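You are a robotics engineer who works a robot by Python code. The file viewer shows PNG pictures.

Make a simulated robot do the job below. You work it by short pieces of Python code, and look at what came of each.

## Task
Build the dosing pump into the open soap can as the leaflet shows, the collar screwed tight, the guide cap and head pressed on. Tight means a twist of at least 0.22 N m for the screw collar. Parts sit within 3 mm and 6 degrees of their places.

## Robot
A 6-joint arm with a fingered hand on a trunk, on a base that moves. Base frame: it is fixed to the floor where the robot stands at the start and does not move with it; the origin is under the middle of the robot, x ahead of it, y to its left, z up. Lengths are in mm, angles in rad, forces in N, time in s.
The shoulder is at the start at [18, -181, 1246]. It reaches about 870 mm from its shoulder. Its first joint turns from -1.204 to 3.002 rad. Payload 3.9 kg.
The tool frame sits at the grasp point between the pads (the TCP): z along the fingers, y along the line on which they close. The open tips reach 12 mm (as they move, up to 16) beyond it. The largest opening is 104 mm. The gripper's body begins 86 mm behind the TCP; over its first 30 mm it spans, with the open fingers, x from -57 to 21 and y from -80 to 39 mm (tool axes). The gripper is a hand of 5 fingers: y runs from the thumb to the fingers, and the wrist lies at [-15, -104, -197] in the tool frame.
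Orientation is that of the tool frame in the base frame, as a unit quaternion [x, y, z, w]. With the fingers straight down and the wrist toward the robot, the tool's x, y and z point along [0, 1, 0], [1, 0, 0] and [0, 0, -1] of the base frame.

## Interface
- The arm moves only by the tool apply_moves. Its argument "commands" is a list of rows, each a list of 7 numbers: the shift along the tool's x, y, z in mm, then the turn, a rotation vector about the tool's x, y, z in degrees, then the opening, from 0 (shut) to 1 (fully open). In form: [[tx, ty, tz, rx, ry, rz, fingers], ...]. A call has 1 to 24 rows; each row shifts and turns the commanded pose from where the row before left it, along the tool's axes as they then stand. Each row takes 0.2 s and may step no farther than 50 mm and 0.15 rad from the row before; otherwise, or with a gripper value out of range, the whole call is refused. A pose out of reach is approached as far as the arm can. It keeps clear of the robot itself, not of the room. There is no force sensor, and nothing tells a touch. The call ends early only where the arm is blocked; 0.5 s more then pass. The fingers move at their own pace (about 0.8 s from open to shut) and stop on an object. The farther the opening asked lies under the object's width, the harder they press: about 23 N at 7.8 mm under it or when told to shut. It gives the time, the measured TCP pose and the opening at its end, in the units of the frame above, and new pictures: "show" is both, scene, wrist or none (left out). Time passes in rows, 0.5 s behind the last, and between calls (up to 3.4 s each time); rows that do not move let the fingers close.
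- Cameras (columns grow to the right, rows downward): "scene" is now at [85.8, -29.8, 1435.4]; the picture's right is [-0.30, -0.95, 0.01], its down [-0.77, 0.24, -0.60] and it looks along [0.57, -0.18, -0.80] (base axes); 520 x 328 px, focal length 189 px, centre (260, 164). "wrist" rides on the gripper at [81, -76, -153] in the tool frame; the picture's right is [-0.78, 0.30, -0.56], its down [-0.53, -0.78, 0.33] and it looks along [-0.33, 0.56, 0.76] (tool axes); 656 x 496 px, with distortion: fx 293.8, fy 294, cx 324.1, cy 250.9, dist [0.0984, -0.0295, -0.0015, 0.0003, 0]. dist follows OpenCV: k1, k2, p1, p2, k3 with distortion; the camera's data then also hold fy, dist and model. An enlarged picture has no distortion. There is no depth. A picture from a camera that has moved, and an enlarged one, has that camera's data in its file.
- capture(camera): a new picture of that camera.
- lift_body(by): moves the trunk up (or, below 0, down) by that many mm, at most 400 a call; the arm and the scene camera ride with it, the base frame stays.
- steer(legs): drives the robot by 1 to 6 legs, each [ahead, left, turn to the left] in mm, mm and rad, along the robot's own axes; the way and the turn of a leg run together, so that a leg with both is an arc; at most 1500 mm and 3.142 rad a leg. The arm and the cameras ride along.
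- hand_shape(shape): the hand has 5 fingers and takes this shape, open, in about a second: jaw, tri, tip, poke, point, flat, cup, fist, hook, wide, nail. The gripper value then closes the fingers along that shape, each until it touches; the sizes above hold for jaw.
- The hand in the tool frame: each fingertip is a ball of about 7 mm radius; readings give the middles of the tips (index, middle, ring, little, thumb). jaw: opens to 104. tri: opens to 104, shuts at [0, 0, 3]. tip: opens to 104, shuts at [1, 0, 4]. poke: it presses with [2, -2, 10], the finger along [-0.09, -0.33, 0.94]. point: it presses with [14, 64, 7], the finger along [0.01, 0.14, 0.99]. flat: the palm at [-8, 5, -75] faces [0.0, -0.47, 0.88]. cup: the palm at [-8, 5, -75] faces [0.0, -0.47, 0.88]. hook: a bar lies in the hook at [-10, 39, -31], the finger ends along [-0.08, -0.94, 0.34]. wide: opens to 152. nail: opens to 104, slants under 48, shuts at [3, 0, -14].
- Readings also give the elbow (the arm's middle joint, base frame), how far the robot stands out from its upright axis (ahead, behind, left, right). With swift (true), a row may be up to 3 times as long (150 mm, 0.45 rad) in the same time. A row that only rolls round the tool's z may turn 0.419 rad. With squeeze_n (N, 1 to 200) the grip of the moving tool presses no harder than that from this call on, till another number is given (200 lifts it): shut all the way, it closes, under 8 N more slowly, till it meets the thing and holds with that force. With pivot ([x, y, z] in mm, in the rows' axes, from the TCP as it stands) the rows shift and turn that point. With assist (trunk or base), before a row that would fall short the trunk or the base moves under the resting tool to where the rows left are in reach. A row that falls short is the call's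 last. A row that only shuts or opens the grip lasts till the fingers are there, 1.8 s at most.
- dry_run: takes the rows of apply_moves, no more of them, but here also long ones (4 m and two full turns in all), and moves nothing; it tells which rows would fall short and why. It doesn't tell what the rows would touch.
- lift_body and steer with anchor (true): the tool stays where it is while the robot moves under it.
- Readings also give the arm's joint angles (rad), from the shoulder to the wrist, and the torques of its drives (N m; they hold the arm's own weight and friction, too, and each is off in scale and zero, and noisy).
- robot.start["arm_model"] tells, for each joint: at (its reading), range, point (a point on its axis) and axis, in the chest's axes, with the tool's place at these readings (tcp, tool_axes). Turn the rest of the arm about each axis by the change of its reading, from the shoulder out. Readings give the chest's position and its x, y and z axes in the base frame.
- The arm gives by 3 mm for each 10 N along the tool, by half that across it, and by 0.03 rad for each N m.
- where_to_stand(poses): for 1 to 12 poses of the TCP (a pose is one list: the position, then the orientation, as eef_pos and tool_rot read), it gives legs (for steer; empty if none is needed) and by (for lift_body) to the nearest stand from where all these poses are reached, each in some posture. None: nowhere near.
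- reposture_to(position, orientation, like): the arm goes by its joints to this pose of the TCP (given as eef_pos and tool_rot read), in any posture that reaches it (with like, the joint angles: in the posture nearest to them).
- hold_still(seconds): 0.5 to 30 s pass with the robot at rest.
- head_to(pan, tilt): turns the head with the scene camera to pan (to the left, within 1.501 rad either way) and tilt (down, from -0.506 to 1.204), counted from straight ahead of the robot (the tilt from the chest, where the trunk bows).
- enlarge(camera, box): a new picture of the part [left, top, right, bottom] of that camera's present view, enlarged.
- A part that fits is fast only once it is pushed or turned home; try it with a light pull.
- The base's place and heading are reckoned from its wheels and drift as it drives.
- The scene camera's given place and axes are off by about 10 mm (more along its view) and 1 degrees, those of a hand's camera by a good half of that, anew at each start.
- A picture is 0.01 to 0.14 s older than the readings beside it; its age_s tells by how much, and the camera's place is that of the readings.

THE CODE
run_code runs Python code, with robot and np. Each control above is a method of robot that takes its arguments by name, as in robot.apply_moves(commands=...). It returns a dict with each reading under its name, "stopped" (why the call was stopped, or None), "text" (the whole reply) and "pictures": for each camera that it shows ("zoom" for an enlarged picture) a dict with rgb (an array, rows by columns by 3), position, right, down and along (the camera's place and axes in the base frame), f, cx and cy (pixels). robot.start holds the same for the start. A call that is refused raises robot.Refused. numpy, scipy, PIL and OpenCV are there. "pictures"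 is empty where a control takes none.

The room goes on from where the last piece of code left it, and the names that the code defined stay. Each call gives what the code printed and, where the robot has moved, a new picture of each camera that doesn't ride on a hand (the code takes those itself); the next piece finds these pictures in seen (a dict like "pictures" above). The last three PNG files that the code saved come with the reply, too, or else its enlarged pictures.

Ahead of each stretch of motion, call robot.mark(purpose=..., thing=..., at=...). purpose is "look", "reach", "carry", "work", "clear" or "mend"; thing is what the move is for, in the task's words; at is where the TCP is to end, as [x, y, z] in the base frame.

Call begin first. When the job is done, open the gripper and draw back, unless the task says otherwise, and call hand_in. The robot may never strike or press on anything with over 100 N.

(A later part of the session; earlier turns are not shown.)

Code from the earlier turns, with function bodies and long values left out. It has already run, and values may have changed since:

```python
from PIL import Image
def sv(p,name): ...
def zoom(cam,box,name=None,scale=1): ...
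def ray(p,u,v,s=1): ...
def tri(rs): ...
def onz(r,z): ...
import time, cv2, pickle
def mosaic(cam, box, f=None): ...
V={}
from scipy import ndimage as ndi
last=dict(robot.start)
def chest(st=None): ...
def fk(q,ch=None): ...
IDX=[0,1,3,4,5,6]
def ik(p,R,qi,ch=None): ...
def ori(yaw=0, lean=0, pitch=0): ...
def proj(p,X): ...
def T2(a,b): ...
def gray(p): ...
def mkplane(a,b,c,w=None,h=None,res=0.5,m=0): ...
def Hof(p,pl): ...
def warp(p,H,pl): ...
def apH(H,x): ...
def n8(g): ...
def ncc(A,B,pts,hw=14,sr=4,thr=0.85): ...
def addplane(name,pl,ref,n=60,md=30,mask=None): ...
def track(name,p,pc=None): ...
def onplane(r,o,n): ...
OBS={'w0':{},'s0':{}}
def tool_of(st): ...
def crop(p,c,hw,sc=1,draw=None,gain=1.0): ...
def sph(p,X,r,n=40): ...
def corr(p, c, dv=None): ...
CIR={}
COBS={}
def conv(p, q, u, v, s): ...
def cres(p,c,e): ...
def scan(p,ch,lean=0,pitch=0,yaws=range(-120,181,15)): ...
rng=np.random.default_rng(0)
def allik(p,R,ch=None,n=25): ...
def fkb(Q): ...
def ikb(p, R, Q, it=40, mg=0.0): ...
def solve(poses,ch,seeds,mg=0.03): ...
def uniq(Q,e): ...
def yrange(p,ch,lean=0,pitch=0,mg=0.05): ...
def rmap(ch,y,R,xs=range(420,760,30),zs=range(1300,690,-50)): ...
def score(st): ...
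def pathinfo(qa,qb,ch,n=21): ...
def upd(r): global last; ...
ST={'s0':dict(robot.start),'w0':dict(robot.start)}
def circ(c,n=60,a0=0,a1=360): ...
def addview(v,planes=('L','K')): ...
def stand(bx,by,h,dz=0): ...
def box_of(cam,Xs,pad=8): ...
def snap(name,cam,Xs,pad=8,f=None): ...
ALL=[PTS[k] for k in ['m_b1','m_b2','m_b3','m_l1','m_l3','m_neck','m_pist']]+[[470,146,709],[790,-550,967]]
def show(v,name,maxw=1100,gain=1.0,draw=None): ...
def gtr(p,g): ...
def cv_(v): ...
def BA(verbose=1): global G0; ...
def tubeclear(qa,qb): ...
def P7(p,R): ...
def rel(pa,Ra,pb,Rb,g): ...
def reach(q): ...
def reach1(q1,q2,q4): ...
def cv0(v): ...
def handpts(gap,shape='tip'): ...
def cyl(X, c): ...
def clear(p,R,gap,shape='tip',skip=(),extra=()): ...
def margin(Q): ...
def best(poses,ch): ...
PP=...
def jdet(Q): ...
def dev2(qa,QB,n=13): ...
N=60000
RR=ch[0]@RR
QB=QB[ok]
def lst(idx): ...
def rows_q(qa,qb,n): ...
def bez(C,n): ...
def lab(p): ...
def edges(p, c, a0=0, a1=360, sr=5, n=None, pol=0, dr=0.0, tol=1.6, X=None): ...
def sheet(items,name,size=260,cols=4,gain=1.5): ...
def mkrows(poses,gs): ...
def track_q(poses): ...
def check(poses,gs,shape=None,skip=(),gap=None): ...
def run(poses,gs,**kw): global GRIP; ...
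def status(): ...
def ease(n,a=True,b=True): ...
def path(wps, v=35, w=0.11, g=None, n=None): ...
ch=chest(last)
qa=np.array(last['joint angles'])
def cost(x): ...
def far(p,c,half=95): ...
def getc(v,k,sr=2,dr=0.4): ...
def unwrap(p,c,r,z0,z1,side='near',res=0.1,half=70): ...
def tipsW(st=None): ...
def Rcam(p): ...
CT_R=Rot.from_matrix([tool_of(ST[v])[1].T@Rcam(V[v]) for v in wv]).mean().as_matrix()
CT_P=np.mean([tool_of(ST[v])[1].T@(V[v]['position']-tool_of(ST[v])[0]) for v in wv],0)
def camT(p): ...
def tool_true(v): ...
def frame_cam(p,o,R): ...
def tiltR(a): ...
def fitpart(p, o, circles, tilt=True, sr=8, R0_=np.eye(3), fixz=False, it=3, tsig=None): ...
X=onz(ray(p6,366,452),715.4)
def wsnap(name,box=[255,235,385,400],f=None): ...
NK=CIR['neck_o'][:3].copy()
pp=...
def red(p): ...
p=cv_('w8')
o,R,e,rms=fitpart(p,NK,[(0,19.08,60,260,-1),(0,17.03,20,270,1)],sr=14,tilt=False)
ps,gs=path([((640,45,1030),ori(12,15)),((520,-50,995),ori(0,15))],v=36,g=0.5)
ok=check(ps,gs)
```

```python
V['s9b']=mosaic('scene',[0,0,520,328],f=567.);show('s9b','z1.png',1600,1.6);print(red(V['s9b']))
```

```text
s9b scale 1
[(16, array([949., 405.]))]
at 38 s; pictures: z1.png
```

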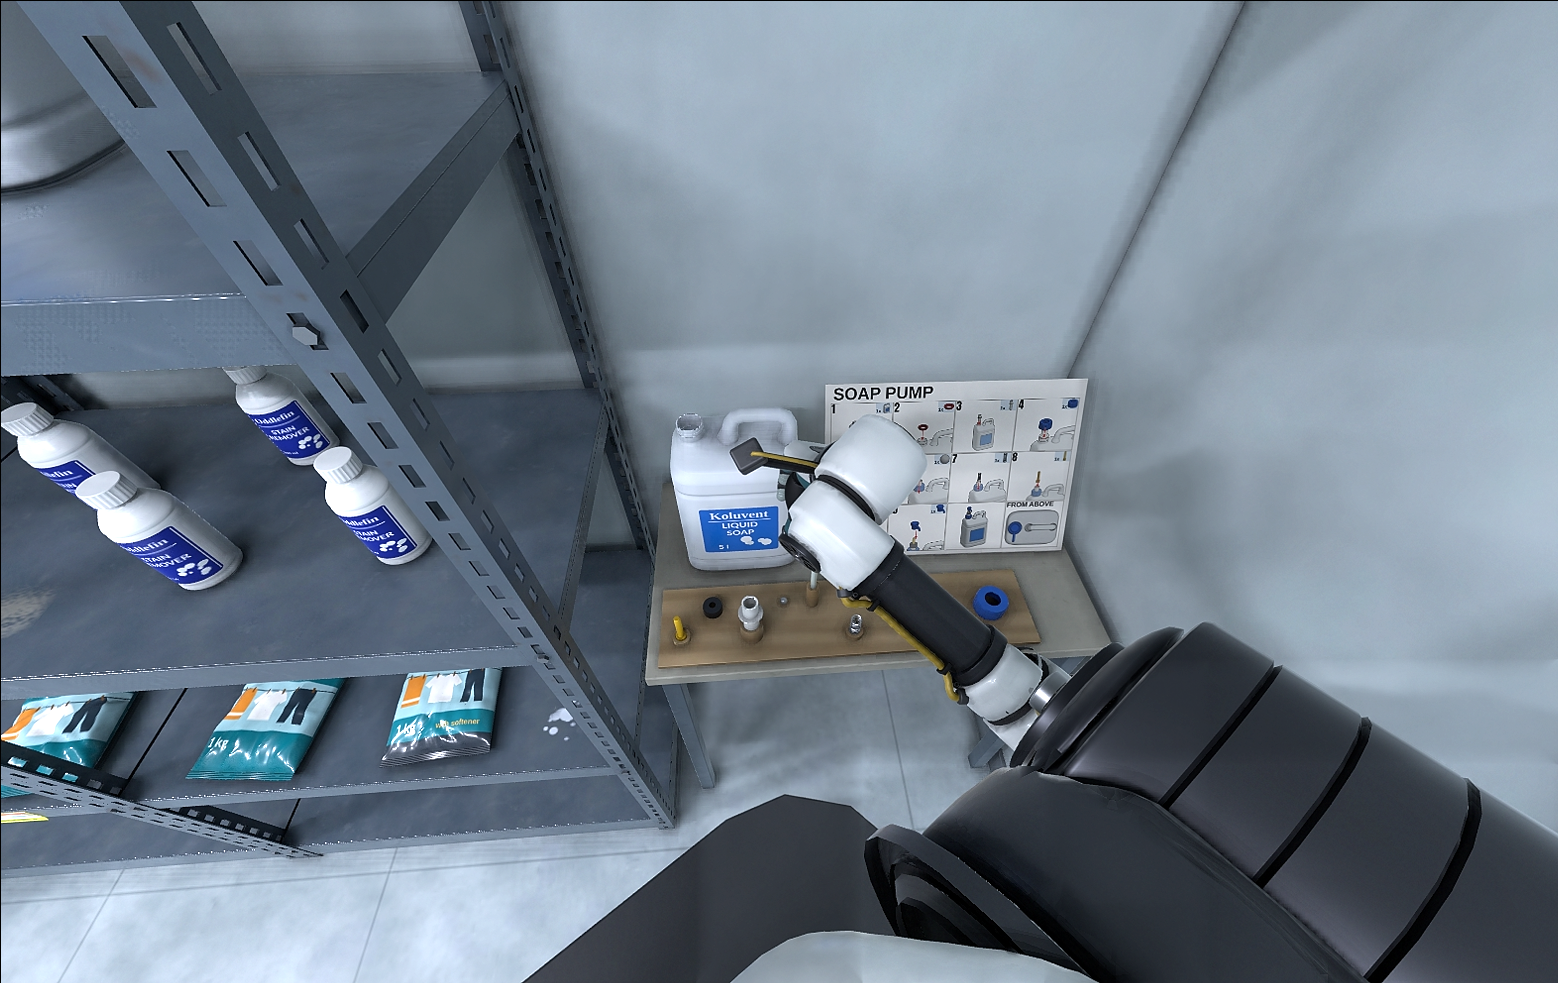

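```python
im=V['s8']['raw'];Image.fromarray(np.clip(im*1.7,0,255).astype(np.uint8)).resize((1560,984),Image.LANCZOS).save('z1.png')
def redness(a):
    a=a.astype(float);return a[...,0]-(a[...,1]+a[...,2])/2-0.5*np.abs(a[...,1]-a[...,2])*2
for v,im in [('s8raw',V['s8']['raw']),('s9b',V['s9b']['rgb']),('w9',V['w9']['rgb']),('w8b',V['w8b']['rgb'])]:
    m=redness(im)>12;l,n=ndi.label(m)
    print(v,[(int(s),np.round(c[::-1])) for s,c in zip(ndi.sum(m,l,range(1,n+1)),ndi.center_of_mass(m,l,range(1,n+1))) if s>1])
```

```text
s8raw [(36, array([137., 230.])), (30, array([ 80., 234.])), (28, array([  6., 241.]))]
s9b [(20, array([949., 405.])), (7, array([979., 423.])), (5, array([920., 426.])), (2, array([926., 426.])), (6, array([1044.,  435.])), (4, array([922., 438.])), (8, array([1037.,  484.])), (3, array([918., 491.])), (8, array([915., 536.])), (327, array([414., 688.])), (280, array([244., 701.])), (49, array([410., 703.])), (304, array([ 21., 721.])), (52, array([232., 717.])), (53, array([  8., 737.])), (34, array([ 11., 814.]))]
w9 [(111, array([1060.,  457.]))]
w8b []
at 38 s; pictures: z1.png
```

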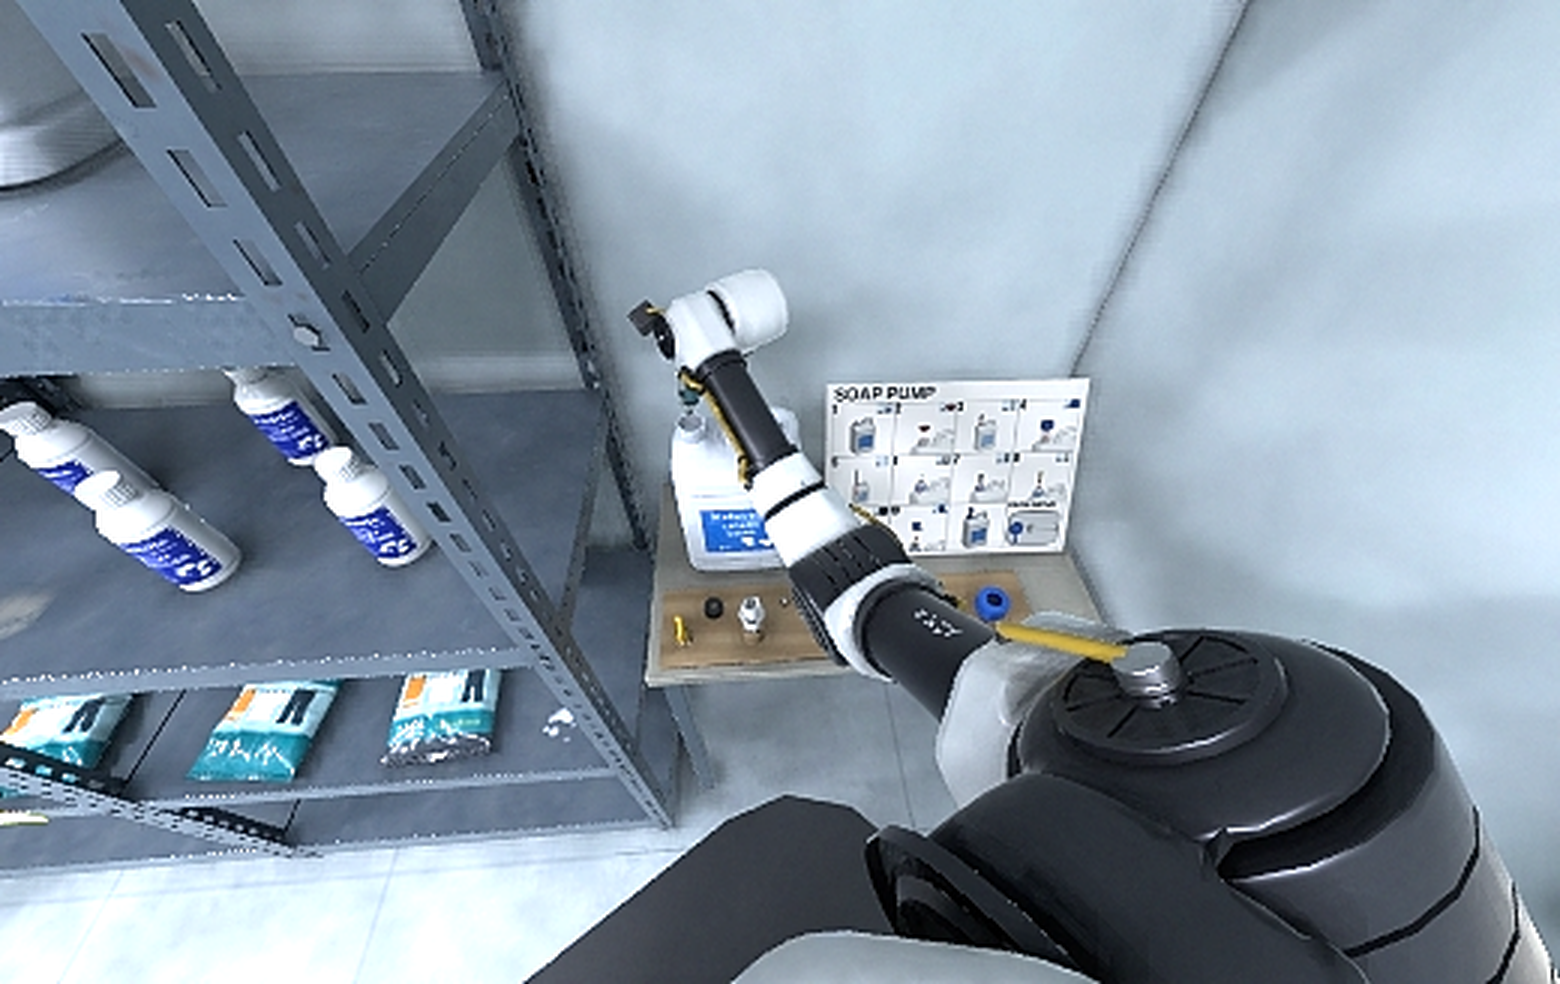

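```python
robot.mark(purpose='mend',thing='gasket',at=[490,-330,930])
for tgt in [((490,-330,930),ori(-45,10)),((490,-300,900),ori(-40,10)),((470,-300,900),ori(-50,10))]:
    ps,gs=path([((500,-170,985),ori(-22,12)),tgt],v=36,g=0.5);ok=check(ps,gs);Q,_=track_q(ps);print(min(fk(q)[2][3][1] for q in Q))
```

```text
rows 11 maxstep 34.5 mm 0.104 rad ikerr 161.6 margin -0.08 dq 0.61 clear 48.5 tube @2 qend [-0.84  1.19  2.1   0.09 -1.21  2.37]
dry: would fall short: row 4, 5, 6, 7, 8, 9, 10 (row 4: the arm can't take that pose from this posture; short by 10.0 mm and 0.035 rad; no clear posture reaches the last pose from here; it does with the base -100.0 mm ahead and 0.0 to the left; it does with the tool turned by [-0.367, -0.367, -0.087] rad about the base axes; with assist the robot looks for a place from which the rows are in reach)
-444.11013211666744
rows 10 maxstep 37.2 mm 0.112 rad ikerr 73.9 margin -0.11 dq 0.77 clear 48.4 tube @1 qend [-1.07  1.4   2.05  0.03 -1.01  2.55]
dry: would fall short: row 4, 5, 6, 7, 8 (row 4: the arm can't take that pose from this posture; short by 19.0 mm and 0.07 rad; no clear posture reaches the last pose from here; it does with the base -71.0 mm ahead and 71.0 to the left; it does with the tool turned by [-0.175, -0.192, -0.052] rad about the base axes; with assist the robot looks for a place from which the rows are in reach)
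-444.25414987778873
rows 10 maxstep 37.3 mm 0.114 rad ikerr 99.6 margin -0.12 dq 0.60 clear 48.0 tube @1 qend [-1.15  1.54  2.11  0.09 -1.14  2.85]
dry: would fall short: row 4, 5, 6, 7 (row 4: the arm can't take that pose from this posture; short by 21.0 mm and 0.07 rad; no clear posture reaches the last pose from here; it does with the base -71.0 mm ahead and 71.0 to the left; it does with the tool turned by [-0.017, -0.262, -0.035] rad about the base axes; with assist the robot looks for a place from which the rows are in reach)
-442.8473716365527
at 38 s; pictures: scene
```

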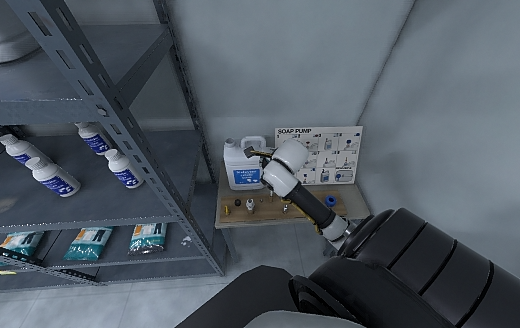

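```python
robot.mark(purpose='mend',thing='gasket',at=[440,-60,860])
ps,gs=path([((480,-55,940),ori(5,15)),((440,-60,860),ori(10,15))],v=32,g=0.5);ok=check(ps,gs)
if ok:
    r=run(ps,gs)
    V['w10']=mosaic('wrist',[0,0,656,496],f=588.);ST['w10']=last;show('w10','z2.png',1300,1.3)
    V['s10']=mosaic('scene',[190,110,390,300]);show('s10','z1.png',1100,1.5);print(red(V['s10']),red(V['w10']))
```

```text
rows 7 maxstep 30.6 mm 0.039 rad ikerr 0.0 margin 0.26 dq 0.09 clear 51.3 tube @2 qend [-0.45  0.33  2.1   0.12 -0.95  0.7 ]
dry: every row is in reach
t 40.4 tcp [439.9 -61.2 860.8] err [-0.1 -1.2  0.8] roterr [-0.18  0.31 -0.05] gap 50.4 tips [-0.3, 32.8, 3.7] [-8.2, -2.7, -47.6] [0.4, -33.8, 2.9] 
  q [-0.449, 0.321, 0.0, 2.108, 0.11, -0.972, 0.698] tq [2.73, 6.0, -0.15, 9.36, -0.71, 0.96, -0.12] chest [-18.8, -18.8, 1341.9]
w10 scale 1
s10 scale 0.9174311926605505
[(110, array([758., 153.])), (14, array([818., 187.])), (42, array([703., 194.])), (47, array([710., 198.])), (10, array([948., 212.])), (10, array([705., 218.])), (11, array([935., 311.])), (9, array([571., 325.])), (9, array([698., 324.])), (10, array([692., 415.])), (12, array([577., 417.]))] [(197, array([1231.,  343.])), (18, array([1202.,  369.]))]
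at 40 s; pictures: scene, z2.png, z1.png
```

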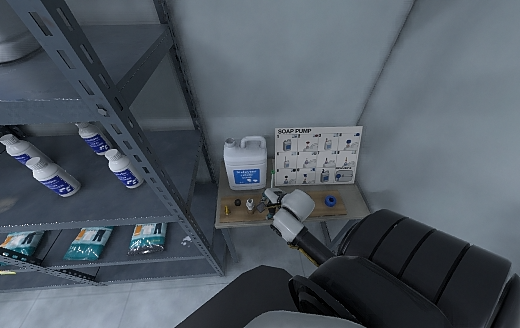

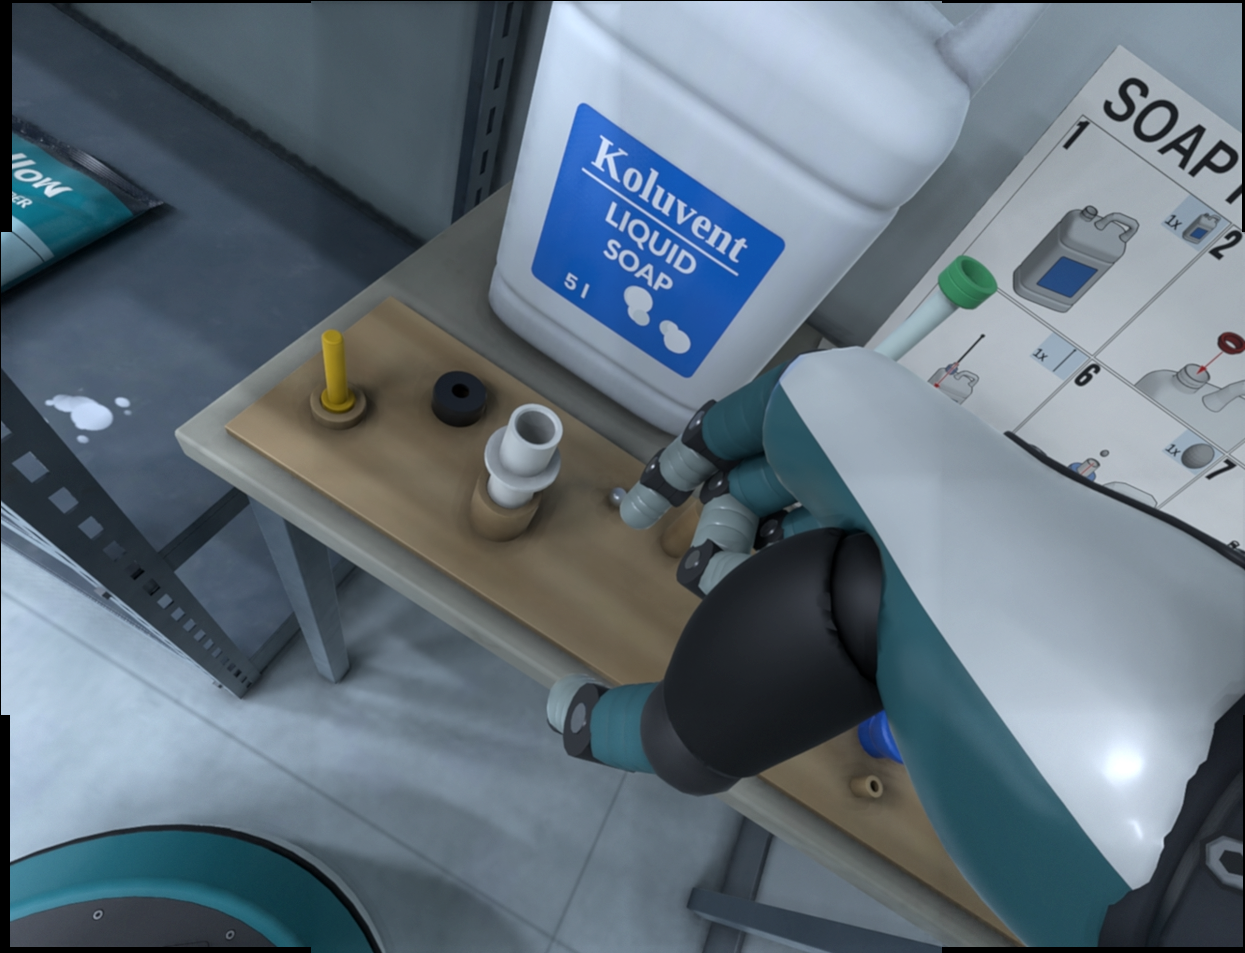

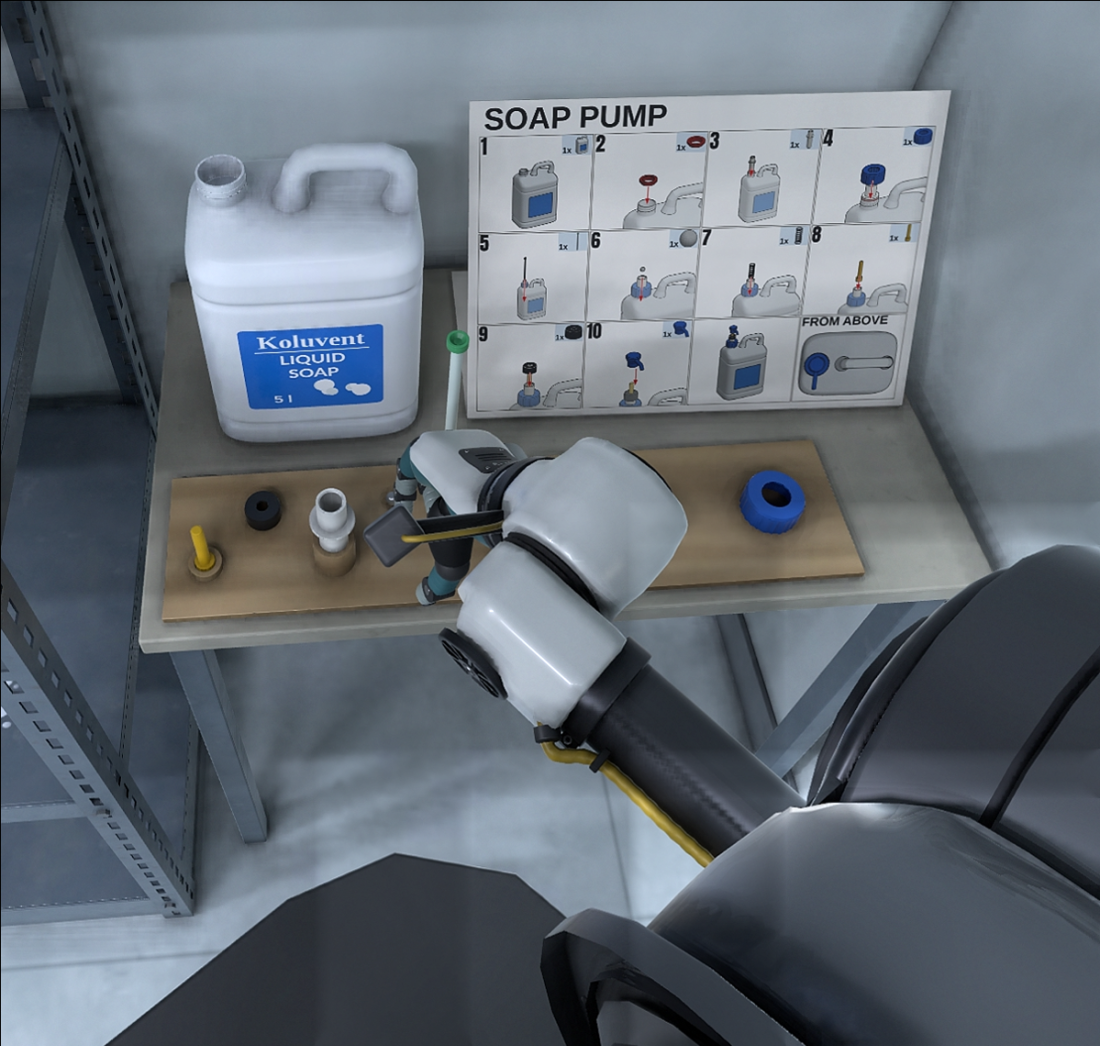

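```python
r=upd(robot.head_to(pan=1.3,tilt=0.85))
V['s11']=mosaic('scene',[0,0,520,328],f=567.);show('s11','z1.png',1600,1.4);print(red(V['s11']))
```

```text
s11 scale 1
[(882, array([1167.,   34.])), (384, array([1226.,   23.])), (867, array([1228.,   46.])), (11, array([669.,  24.])), (980, array([1046.,   35.])), (16, array([594.,  54.])), (10, array([593.,  59.])), (626, array([901., 105.])), (2362, array([1034.,  102.])), (241, array([1092.,  120.])), (46, array([413., 131.])), (312, array([1402.,  143.])), (10, array([940., 148.])), (206, array([1031.,  154.])), (371, array([1430.,  165.])), (19, array([1007.,  154.])), (232, array([1108.,  166.])), (27, array([936., 188.])), (301, array([1096.,  199.])), (7451, array([375., 377.])), (12, array([331., 400.]))]
at 43 s; pictures: scene, z1.png
```

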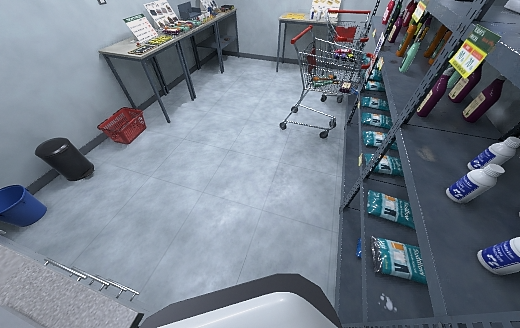

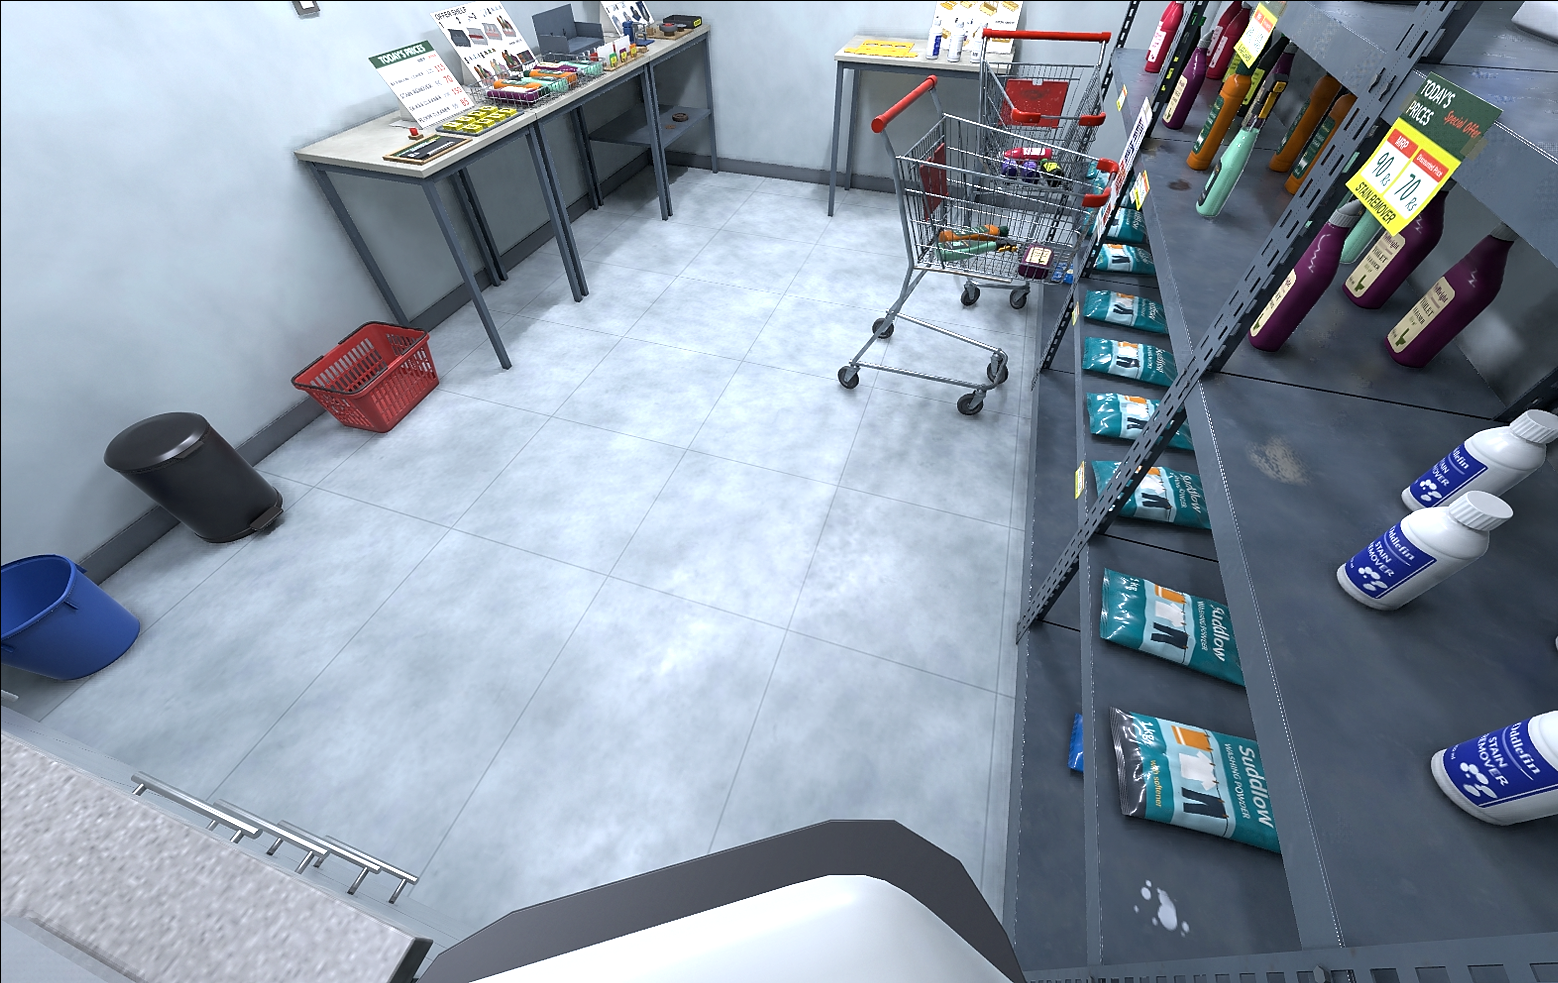

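```python
r=upd(robot.head_to(pan=-1.2,tilt=1.0))
V['s12']=mosaic('scene',[0,0,520,328],f=567.);show('s12','z1.png',1300,1.4);print(red(V['s12']))
```

```text
s12 scale 0.834403080872914
[(13, array([669., 290.])), (4885, array([1316.,  585.])), (948, array([1408.,  659.]))]
at 45 s; pictures: scene, z1.png
```

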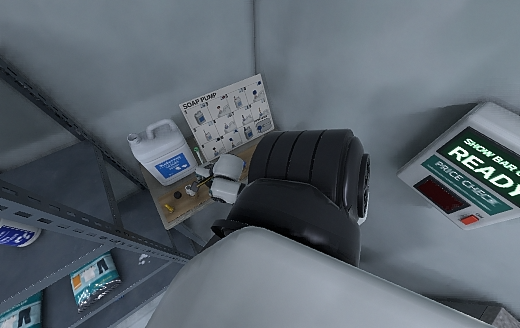

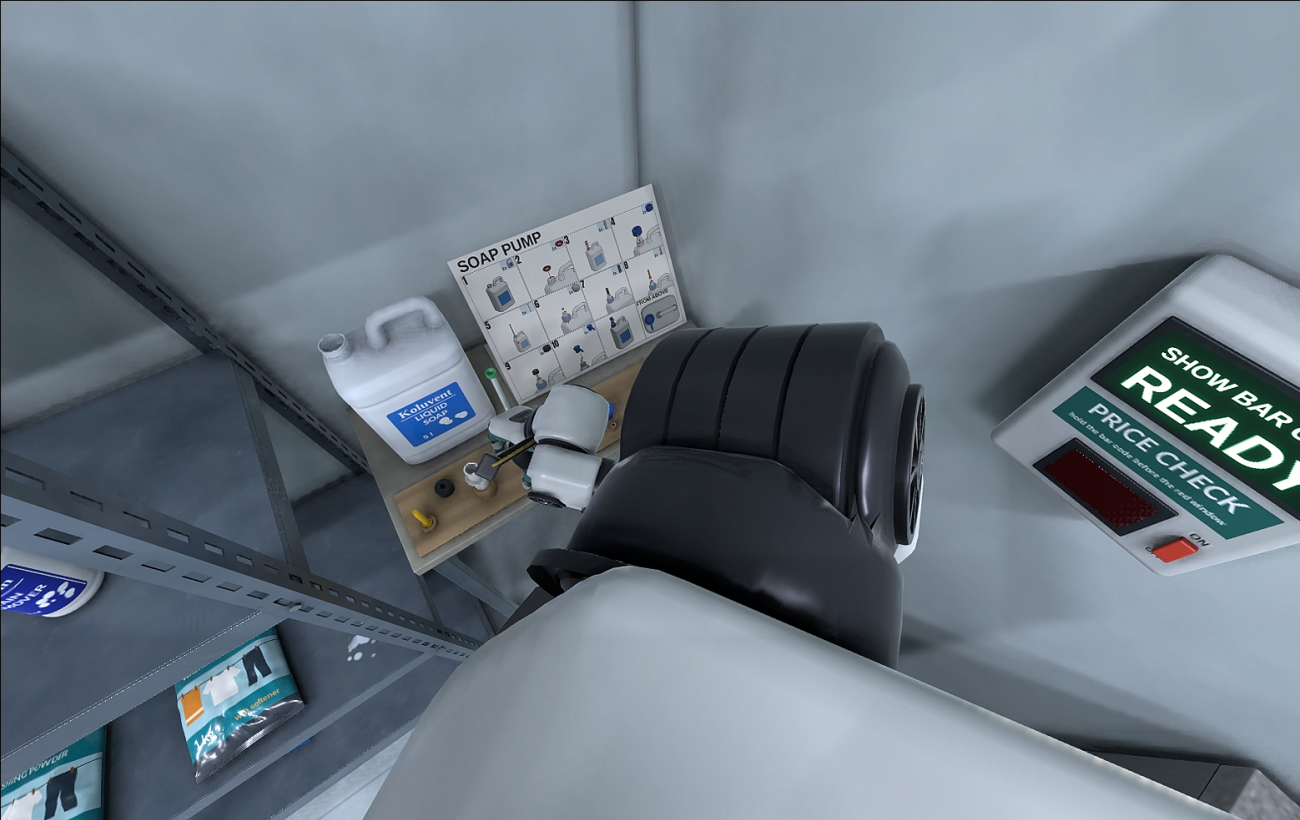

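```python
r=upd(robot.head_to(pan=-0.66,tilt=0.85))
for z in (10,40,100):
    for o in [(0,0,0),(0,0,-20),(0,0,-37),(0,20,-20)]:
        w=robot.where_to_stand(poses=[P7((330,-250,z),ori(*o))]);print(z,o,w['text'].replace('\n',' '))
```

```text
10 (0, 0, 0) legs: None by: None
10 (0, 0, -20) legs: None by: None
10 (0, 0, -37) legs: None by: None
10 (0, 20, -20) legs: None by: None
40 (0, 0, 0) legs: None by: None
40 (0, 0, -20) legs: None by: None
40 (0, 0, -37) legs: None by: None
40 (0, 20, -20) legs: None by: None
100 (0, 0, 0) legs: [[75.0, 0.0, 0.0], [0.0, 0.0, -0.524]] by: -400.0
100 (0, 0, -20) legs: [[0.0, -75.0, 0.0]] by: -400.0
100 (0, 0, -37) legs: [[0.0, -75.0, 0.0]] by: -400.0
100 (0, 20, -20) legs: [[-150.0, -150.0, 0.0]] by: -400.0
at 47 s; pictures: scene
```

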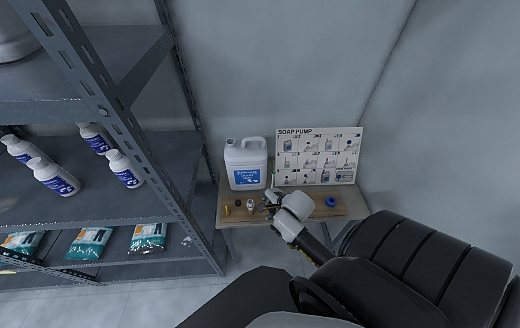

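```python
from matplotlib.path import Path as MPath
pw=V['w10']
poly=np.array([(10,10),(1235,10),(1235,540),(1010,425),(860,340),(790,345),(690,405),(612,500),(640,540),(670,570),(690,610),(655,675),(540,670),(540,735),(650,780),(690,805),(790,770),(880,720),(920,830),(1030,945),(10,945)],float)
FREE=MPath((poly-[pw['cx'],pw['cy']])/pw['f'])
def hit_box(o,X,lo,hi):
    d=X-o;d=np.where(np.abs(d)<1e-9,1e-9,d);t1=(np.array(lo)-o)/d;t2=(np.array(hi)-o)/d
    a=np.minimum(t1,t2).max(1);b=np.maximum(t1,t2).min(1);return (a<b)&(b>0)&(a<0.995)
def hit_cyl(o,X,c,r,z0,z1):
    t=np.linspace(0.02,0.99,40)[:,None,None];P=o+t*(X-o)
    return ((np.hypot(P[...,0]-c[0],P[...,1]-c[1])<r)&(P[...,2]>z0)&(P[...,2]<z1)).any(0)
def vis(p,R,X):
    o=p+R@CT_P;Rc=R@CT_R;d=(X-o)@Rc;ok=d[:,2]>20
    ok&=FREE.contains_points(d[:,:2]/np.maximum(d[:,2:],1))
    for lo,hi in [((450,-560,660),(842,166,700)),((637,-78,700),(770,106,955)),((380,222,0),(860,1200,900)),((690,-553,700),(800,-135,850)),((740,-553,700),(800,-135,930))]: ok&=~hit_box(o,X,lo,hi)
    return ok&~hit_cyl(o,X,(0,0),270,0,230)&~hit_cyl(o,X,(-30,-20),150,0,1400)
def grid(x0,x1,y0,y1,z,s): return np.array([(x,y,z) for x in np.arange(x0,x1+1,s) for y in np.arange(y0,y1+1,s)],float)
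nb=lambda X:X[np.hypot(X[:,0],X[:,1])>300]
TS={'patch':grid(550,620,-300,-130,710,25),'behind':grid(790,830,-110,110,705,30),'far':grid(760,840,-540,200,5,60),'right':nb(grid(-330,450,-550,-200,5,60)),'left':nb(grid(-330,360,150,600,5,70))}
ch=chest(last);qa=np.array(last['joint angles'])
N=9000
QB=rng.uniform([-0.9,0.12,0,0.5,-2.0,-1.9,-1.5],[1.3,1.3,0,2.3,2.0,-0.35,2.9],(N,7))
pp,RR,PP,_=fkb(QB);pp=pp@ch[0].T+ch[1];RR=ch[0]@RR;PP=PP@ch[0].T+ch[1]
C=handpts(50)[::3];X=np.einsum('nij,kj->nki',RR,C[:,:3])+pp[:,None];X=np.concatenate([X,PP[:,3:6]],1);rad=np.r_[C[:,3],75,55,60]
bad=(X[...,1]-rad<-540)|((X[...,1]+rad>190)&(X[...,0]+rad>350))|(X[...,0]+rad>830)|((X[...,0]+rad>425)&(X[...,2]-rad<830))|((X[...,0]+rad>530)&(X[...,2]-rad<1030))
bad[:,:-3]|=np.hypot(X[:,:-3,0]+20,X[:,:-3,1]+18)-rad[:-3]<210
ok=~bad.any(1)&(jdet(QB)[0]<-0.15);QB,pp,RR=QB[ok],pp[ok],RR[ok];print(len(QB))
FR=np.array([[vis(a,b,TS[k]).mean() for k in TS] for a,b in zip(pp,RR)]);dist=np.abs((QB-qa)*[1.5,1.5,0,1.5,1,1,.6]).sum(1)
for j,k in enumerate(TS):
    print(k)
    for i in np.argsort(-(FR[:,j]+0.25*FR.sum(1)-0.06*dist))[:4]: print('  ',i,FR[i],round(dist[i],1),QB[i][IDX],pp[i].round(),'z',RR[i][:,2],'cam',(pp[i]+RR[i]@CT_P).round())
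```

```text
Traceback (most recent call last):
  File "code70", line 1, in <module>
    from matplotlib.path import Path as MPath
ModuleNotFoundError: No module named 'matplotlib'
at 47 s; pictures: none, as the robot has not moved
```

```python
pw=V['w10']
poly=np.array([(10,10),(1235,10),(1235,540),(1010,425),(860,340),(790,345),(690,405),(612,500),(640,540),(670,570),(690,610),(655,675),(540,670),(540,735),(650,780),(690,805),(790,770),(880,720),(920,830),(1030,945),(10,945)],np.int32)
FM=np.zeros((960,1250),np.uint8);cv2.fillPoly(FM,[poly],1)
def infree(n):
    u=np.clip(n*pw['f']+[pw['cx'],pw['cy']],0,[1249,959]).astype(int);return FM[u[:,1],u[:,0]]>0
def hit_box(o,X,lo,hi):
    d=X-o;d=np.where(np.abs(d)<1e-9,1e-9,d);t1=(np.array(lo)-o)/d;t2=(np.array(hi)-o)/d
    a=np.minimum(t1,t2).max(1);b=np.maximum(t1,t2).min(1);return (a<b)&(b>0)&(a<0.995)
def hit_cyl(o,X,c,r,z0,z1):
    t=np.linspace(0.02,0.99,30)[:,None,None];P=o+t*(X-o)
    return ((np.hypot(P[...,0]-c[0],P[...,1]-c[1])<r)&(P[...,2]>z0)&(P[...,2]<z1)).any(0)
def vis(p,R,X):
    o=p+R@CT_P;Rc=R@CT_R;d=(X-o)@Rc;ok=d[:,2]>20
    ok&=infree(d[:,:2]/np.maximum(d[:,2:],1))
    if not ok.any(): return ok
    for lo,hi in [((450,-560,660),(842,166,700)),((637,-78,700),(770,106,955)),((380,222,0),(860,1200,900)),((690,-553,700),(800,-135,850)),((740,-553,700),(800,-135,930))]: ok&=~hit_box(o,X,lo,hi)
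    return ok&~hit_cyl(o,X,(0,0),270,0,230)&~hit_cyl(o,X,(-30,-20),150,0,1400)
def grid(x0,x1,y0,y1,z,s): return np.array([(x,y,z) for x in np.arange(x0,x1+1,s) for y in np.arange(y0,y1+1,s)],float)
nb=lambda X:X[np.hypot(X[:,0],X[:,1])>300]
TS={'patch':grid(550,620,-300,-130,710,25),'behind':grid(790,830,-110,110,705,30),'far':grid(760,840,-540,200,5,60),'right':nb(grid(-330,450,-550,-200,5,60)),'left':nb(grid(-330,360,150,600,5,70))}
ch=chest(last);qa=np.array(last['joint angles'])
N=20000
QB=rng.uniform([-0.9,0.12,0,0.5,-2.0,-1.9,-1.5],[1.3,1.3,0,2.3,2.0,-0.35,2.9],(N,7))
pp,RR,PP,_=fkb(QB);pp=pp@ch[0].T+ch[1];RR=ch[0]@RR;PP=PP@ch[0].T+ch[1]
C=handpts(50)[::3];X=np.einsum('nij,kj->nki',RR,C[:,:3])+pp[:,None];X=np.concatenate([X,PP[:,3:6]],1);rad=np.r_[C[:,3],75,55,60]
bad=(X[...,1]-rad<-520)|((X[...,1]+rad>190)&(X[...,0]+rad>350))|(X[...,0]+rad>830)|((X[...,0]+rad>425)&(X[...,2]-rad<830))|((X[...,0]+rad>530)&(X[...,2]-rad<1030))
bad[:,:-3]|=np.hypot(X[:,:-3,0]+20,X[:,:-3,1]+18)-rad[:-3]<210
ok=~bad.any(1)&(jdet(QB)[0]<-0.15);QB,pp,RR=QB[ok],pp[ok],RR[ok];print(len(QB))
FR=np.array([[vis(a,b,TS[k]).mean() for k in TS] for a,b in zip(pp,RR)]);dist=np.abs((QB-qa)*[1.5,1.5,0,1.5,1,1,.6]).sum(1)
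for j,k in enumerate(TS):
    print(k)
    for i in np.argsort(-(FR[:,j]+0.25*FR.sum(1)-0.06*dist))[:4]: print('  ',i,FR[i],round(dist[i],1),QB[i][IDX],pp[i].round(),'z',RR[i][:,2],'cam',(pp[i]+RR[i]@CT_P).round())
```

```text
8579
patch
   3743 [1.   0.   0.   0.87 0.04] 1.0 [-0.7   0.43  2.11  0.04 -1.26  0.91] [ 324. -202.  800.] z [-0.36 -0.07 -0.93] cam [ 313. -104.  961.]
   3140 [1.   0.25 1.   0.   0.  ] 2.5 [-0.83  0.32  1.98 -0.75 -0.51  0.06] [ 391. -196.  844.] z [ 0.59 -0.47 -0.66] cam [ 212. -168.  896.]
   205 [1.   0.   0.   0.27 0.8 ] 1.7 [-0.38  0.26  2.27  0.12 -1.76  1.55] [367. -87. 882.] z [-0.27  0.42 -0.86] cam [ 420.  -51. 1059.]
   7902 [1.   0.12 0.   0.88 0.25] 2.6 [-0.77  0.64  2.19  0.24 -0.92  2.83] [ 416. -131.  866.] z [ 0.4   0.75 -0.53] cam [ 420. -219. 1033.]
behind
   6450 [1.   0.88 0.   0.33 0.  ] 6.6 [ 0.82  0.82  1.4   0.96 -1.83  2.59] [ 753. -116. 1201.] z [ 0.46  0.78 -0.42] cam [ 765. -244. 1339.]
   6376 [0.05 1.   0.   0.24 0.02] 5.1 [ 1.03  0.53  1.1   0.21 -1.84  0.9 ] [ 748. -108. 1159.] z [-0.18  0.35 -0.92] cam [ 762.  -60. 1340.]
   5720 [0.   1.   0.   0.17 0.  ] 4.6 [ 0.82  0.35  1.27  0.05 -1.79  1.52] [ 732.  -26. 1088.] z [ 0.07  0.49 -0.87] cam [ 751.   -9. 1275.]
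   8009 [0.29 1.   0.   0.12 0.2 ] 6.6 [ 1.24  0.15  0.87  0.07 -1.72  2.64] [ 786.  105. 1205.] z [ 0.58  0.61 -0.54] cam [ 778.    4. 1363.]
far
   7358 [0.95 0.   1.   0.17 0.29] 2.7 [-0.82  0.66  2.25  0.32 -0.89 -1.18] [ 384. -177.  850.] z [ 0.63 -0.23 -0.74] cam [ 253. -247.  966.]
   5494 [0.43 0.25 1.   0.05 0.36] 1.7 [-0.43  0.23  2.14  0.34 -1.17 -1.01] [399. -67. 832.] z [ 0.36 -0.22 -0.91] cam [ 266. -111.  958.]
   3140 [1.   0.25 1.   0.   0.  ] 2.5 [-0.83  0.32  1.98 -0.75 -0.51  0.06] [ 391. -196.  844.] z [ 0.59 -0.47 -0.66] cam [ 212. -168.  896.]
   4538 [0.62 0.19 1.   0.38 0.09] 2.7 [-0.68  0.16  1.83 -0.13 -0.77 -1.38] [ 343. -207.  733.] z [ 0.64 -0.45 -0.62] cam [ 197. -235.  849.]
right
   4591 [0.29 0.25 0.5  0.86 0.4 ] 1.6 [-0.88  0.53  2.24  0.29 -1.01  0.28] [ 275. -184.  812.] z [-0.3  -0.19 -0.94] cam [ 215. -134.  984.]
   3471 [0.67 0.25 0.   0.91 0.45] 2.6 [-0.37  0.43  2.15  0.47 -1.74 -1.13] [ 368. -169.  848.] z [ 0.18 -0.53 -0.83] cam [ 290. -176. 1019.]
   4447 [0.62 0.12 0.   0.96 0.65] 3.8 [-0.29  0.82  1.99  1.04 -1.6  -1.13] [ 421. -194.  864.] z [ 0.07 -0.42 -0.91] cam [ 372. -226. 1043.]
   8090 [0.71 0.   0.   0.96 0.22] 1.9 [-0.7   0.79  2.21  0.46 -1.28  0.77] [ 346. -195.  845.] z [-0.45 -0.15 -0.88] cam [ 329. -111. 1014.]
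left
   1228 [0.76 0.   0.   0.59 0.89] 2.8 [ 0.    0.41  2.18  0.8  -1.82  0.2 ] [407.  -2. 956.] z [-0.46 -0.06 -0.89] cam [ 378.    2. 1142.]
   8315 [0.67 0.   0.   0.97 0.89] 5.0 [ 0.36  0.92  2.09  1.65 -1.9   0.1 ] [ 448.  -51. 1117.] z [-0.46 -0.19 -0.87] cam [ 436.  -72. 1304.]
   1517 [0.95 0.   0.   0.33 0.84] 2.4 [-0.48  0.67  2.26  0.75 -1.61  1.19] [ 320. -110.  878.] z [-0.68  0.22 -0.7 ] cam [ 387.  -59. 1046.]
   205 [1.   0.   0.   0.27 0.8 ] 1.7 [-0.38  0.26  2.27  0.12 -1.76  1.55] [367. -87. 882.] z [-0.27  0.42 -0.86] cam [ 420.  -51. 1059.]
at 47 s; pictures: none, as the robot has not moved
```

```python
def qpath(qb,n=5,**kw):
    qa=np.array(last['joint angles']);ch=chest(last);wps=[fk(qa+(qb-qa)*s,ch)[:2] for s in np.linspace(0,1,n+1)[1:]]
    print('elbow',np.array([fk(qa+(qb-qa)*s,ch)[2][3] for s in (0.5,1)]).round().tolist());return path(wps,**kw)
def looksearch(name):
    V[name]=mosaic('wrist',[0,0,656,496],f=588.);ST[name]=last;show(name,'z1.png',1300,1.3);print(red(V[name]))
ps,gs=qpath(QB[3743]);robot.mark(purpose='mend',thing='gasket',at=ps[-1][0].tolist())
if check(ps,gs): run(ps,gs);looksearch('w13')
```

```text
elbow [[56.0, -325.0, 1068.0], [40.0, -354.0, 1093.0]]
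rows 8 maxstep 33.2 mm 0.093 rad ikerr 0.0 margin 0.29 dq 0.05 clear 75.2 hous @0 qend [-0.7   0.43  2.11  0.04 -1.26  0.91]
dry: every row is in reach
t 48.8 tcp [ 324.8 -202.   799.8] err [ 1.27 -0.31 -0.12] roterr [-0.16 -0.22 -0.07] gap 50.4 tips [-0.3, 32.8, 3.7] [-8.2, -2.7, -47.6] [0.4, -33.8, 2.9] 
  q [-0.695, 0.405, 0.0, 2.11, 0.024, -1.276, 0.897] tq [-0.63, 5.32, 0.17, 7.6, -0.84, 0.13, -0.13] chest [-20.1, -19.5, 1342.4]
w13 scale 1
[(14, array([919., 111.])), (14, array([1157.,  123.])), (9, array([1217.,  238.]))]
at 49 s; pictures: scene, z1.png
```

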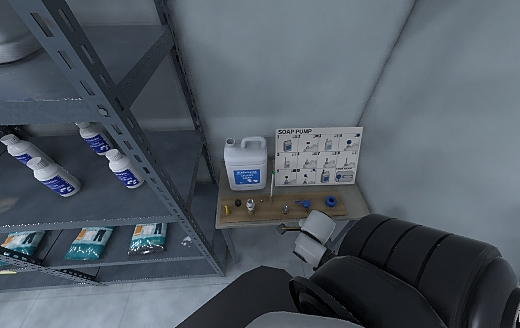

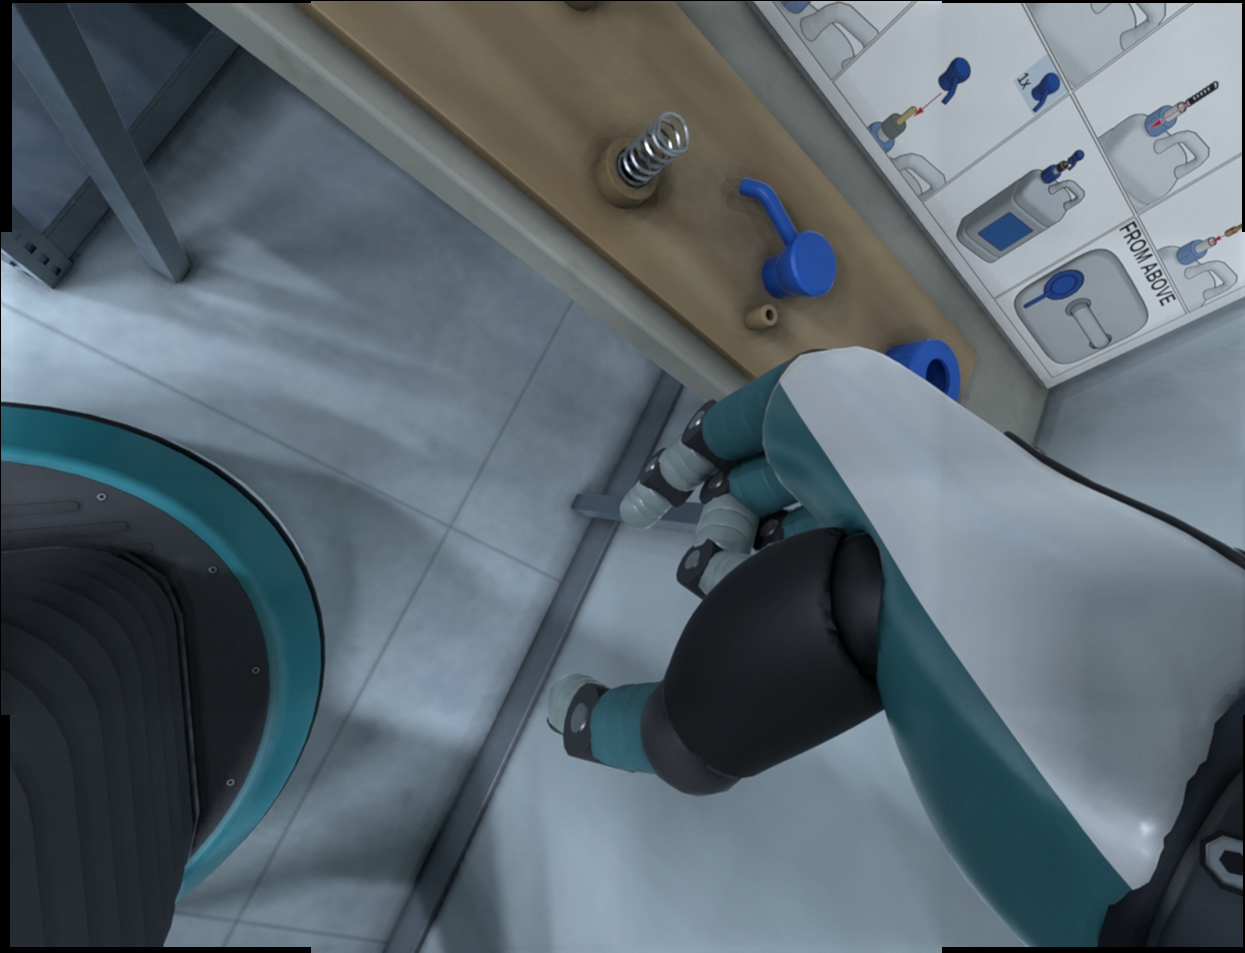

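```python
snap('s13','scene',ALL+[[850,170,700],[380,220,0]]);show('s13','z1.png',1300,1.5);print(red(V['s13']))
V['w13b']=mosaic('wrist',[290,20,600,220]);ST['w13b']=last;show('w13b','z2.png',1300,1.3)
```

```text
s13 scale 1
[(87, array([635., 101.])), (20, array([634., 107.])), (13, array([695., 137.])), (39, array([578., 143.])), (14, array([590., 144.])), (24, array([584., 148.])), (10, array([825., 161.])), (11, array([581., 166.])), (10, array([811., 260.])), (10, array([447., 273.])), (9, array([568., 364.])), (11, array([453., 366.]))]
w13b scale 0.7295173961840629
at 49 s; pictures: z1.png, z2.png
```

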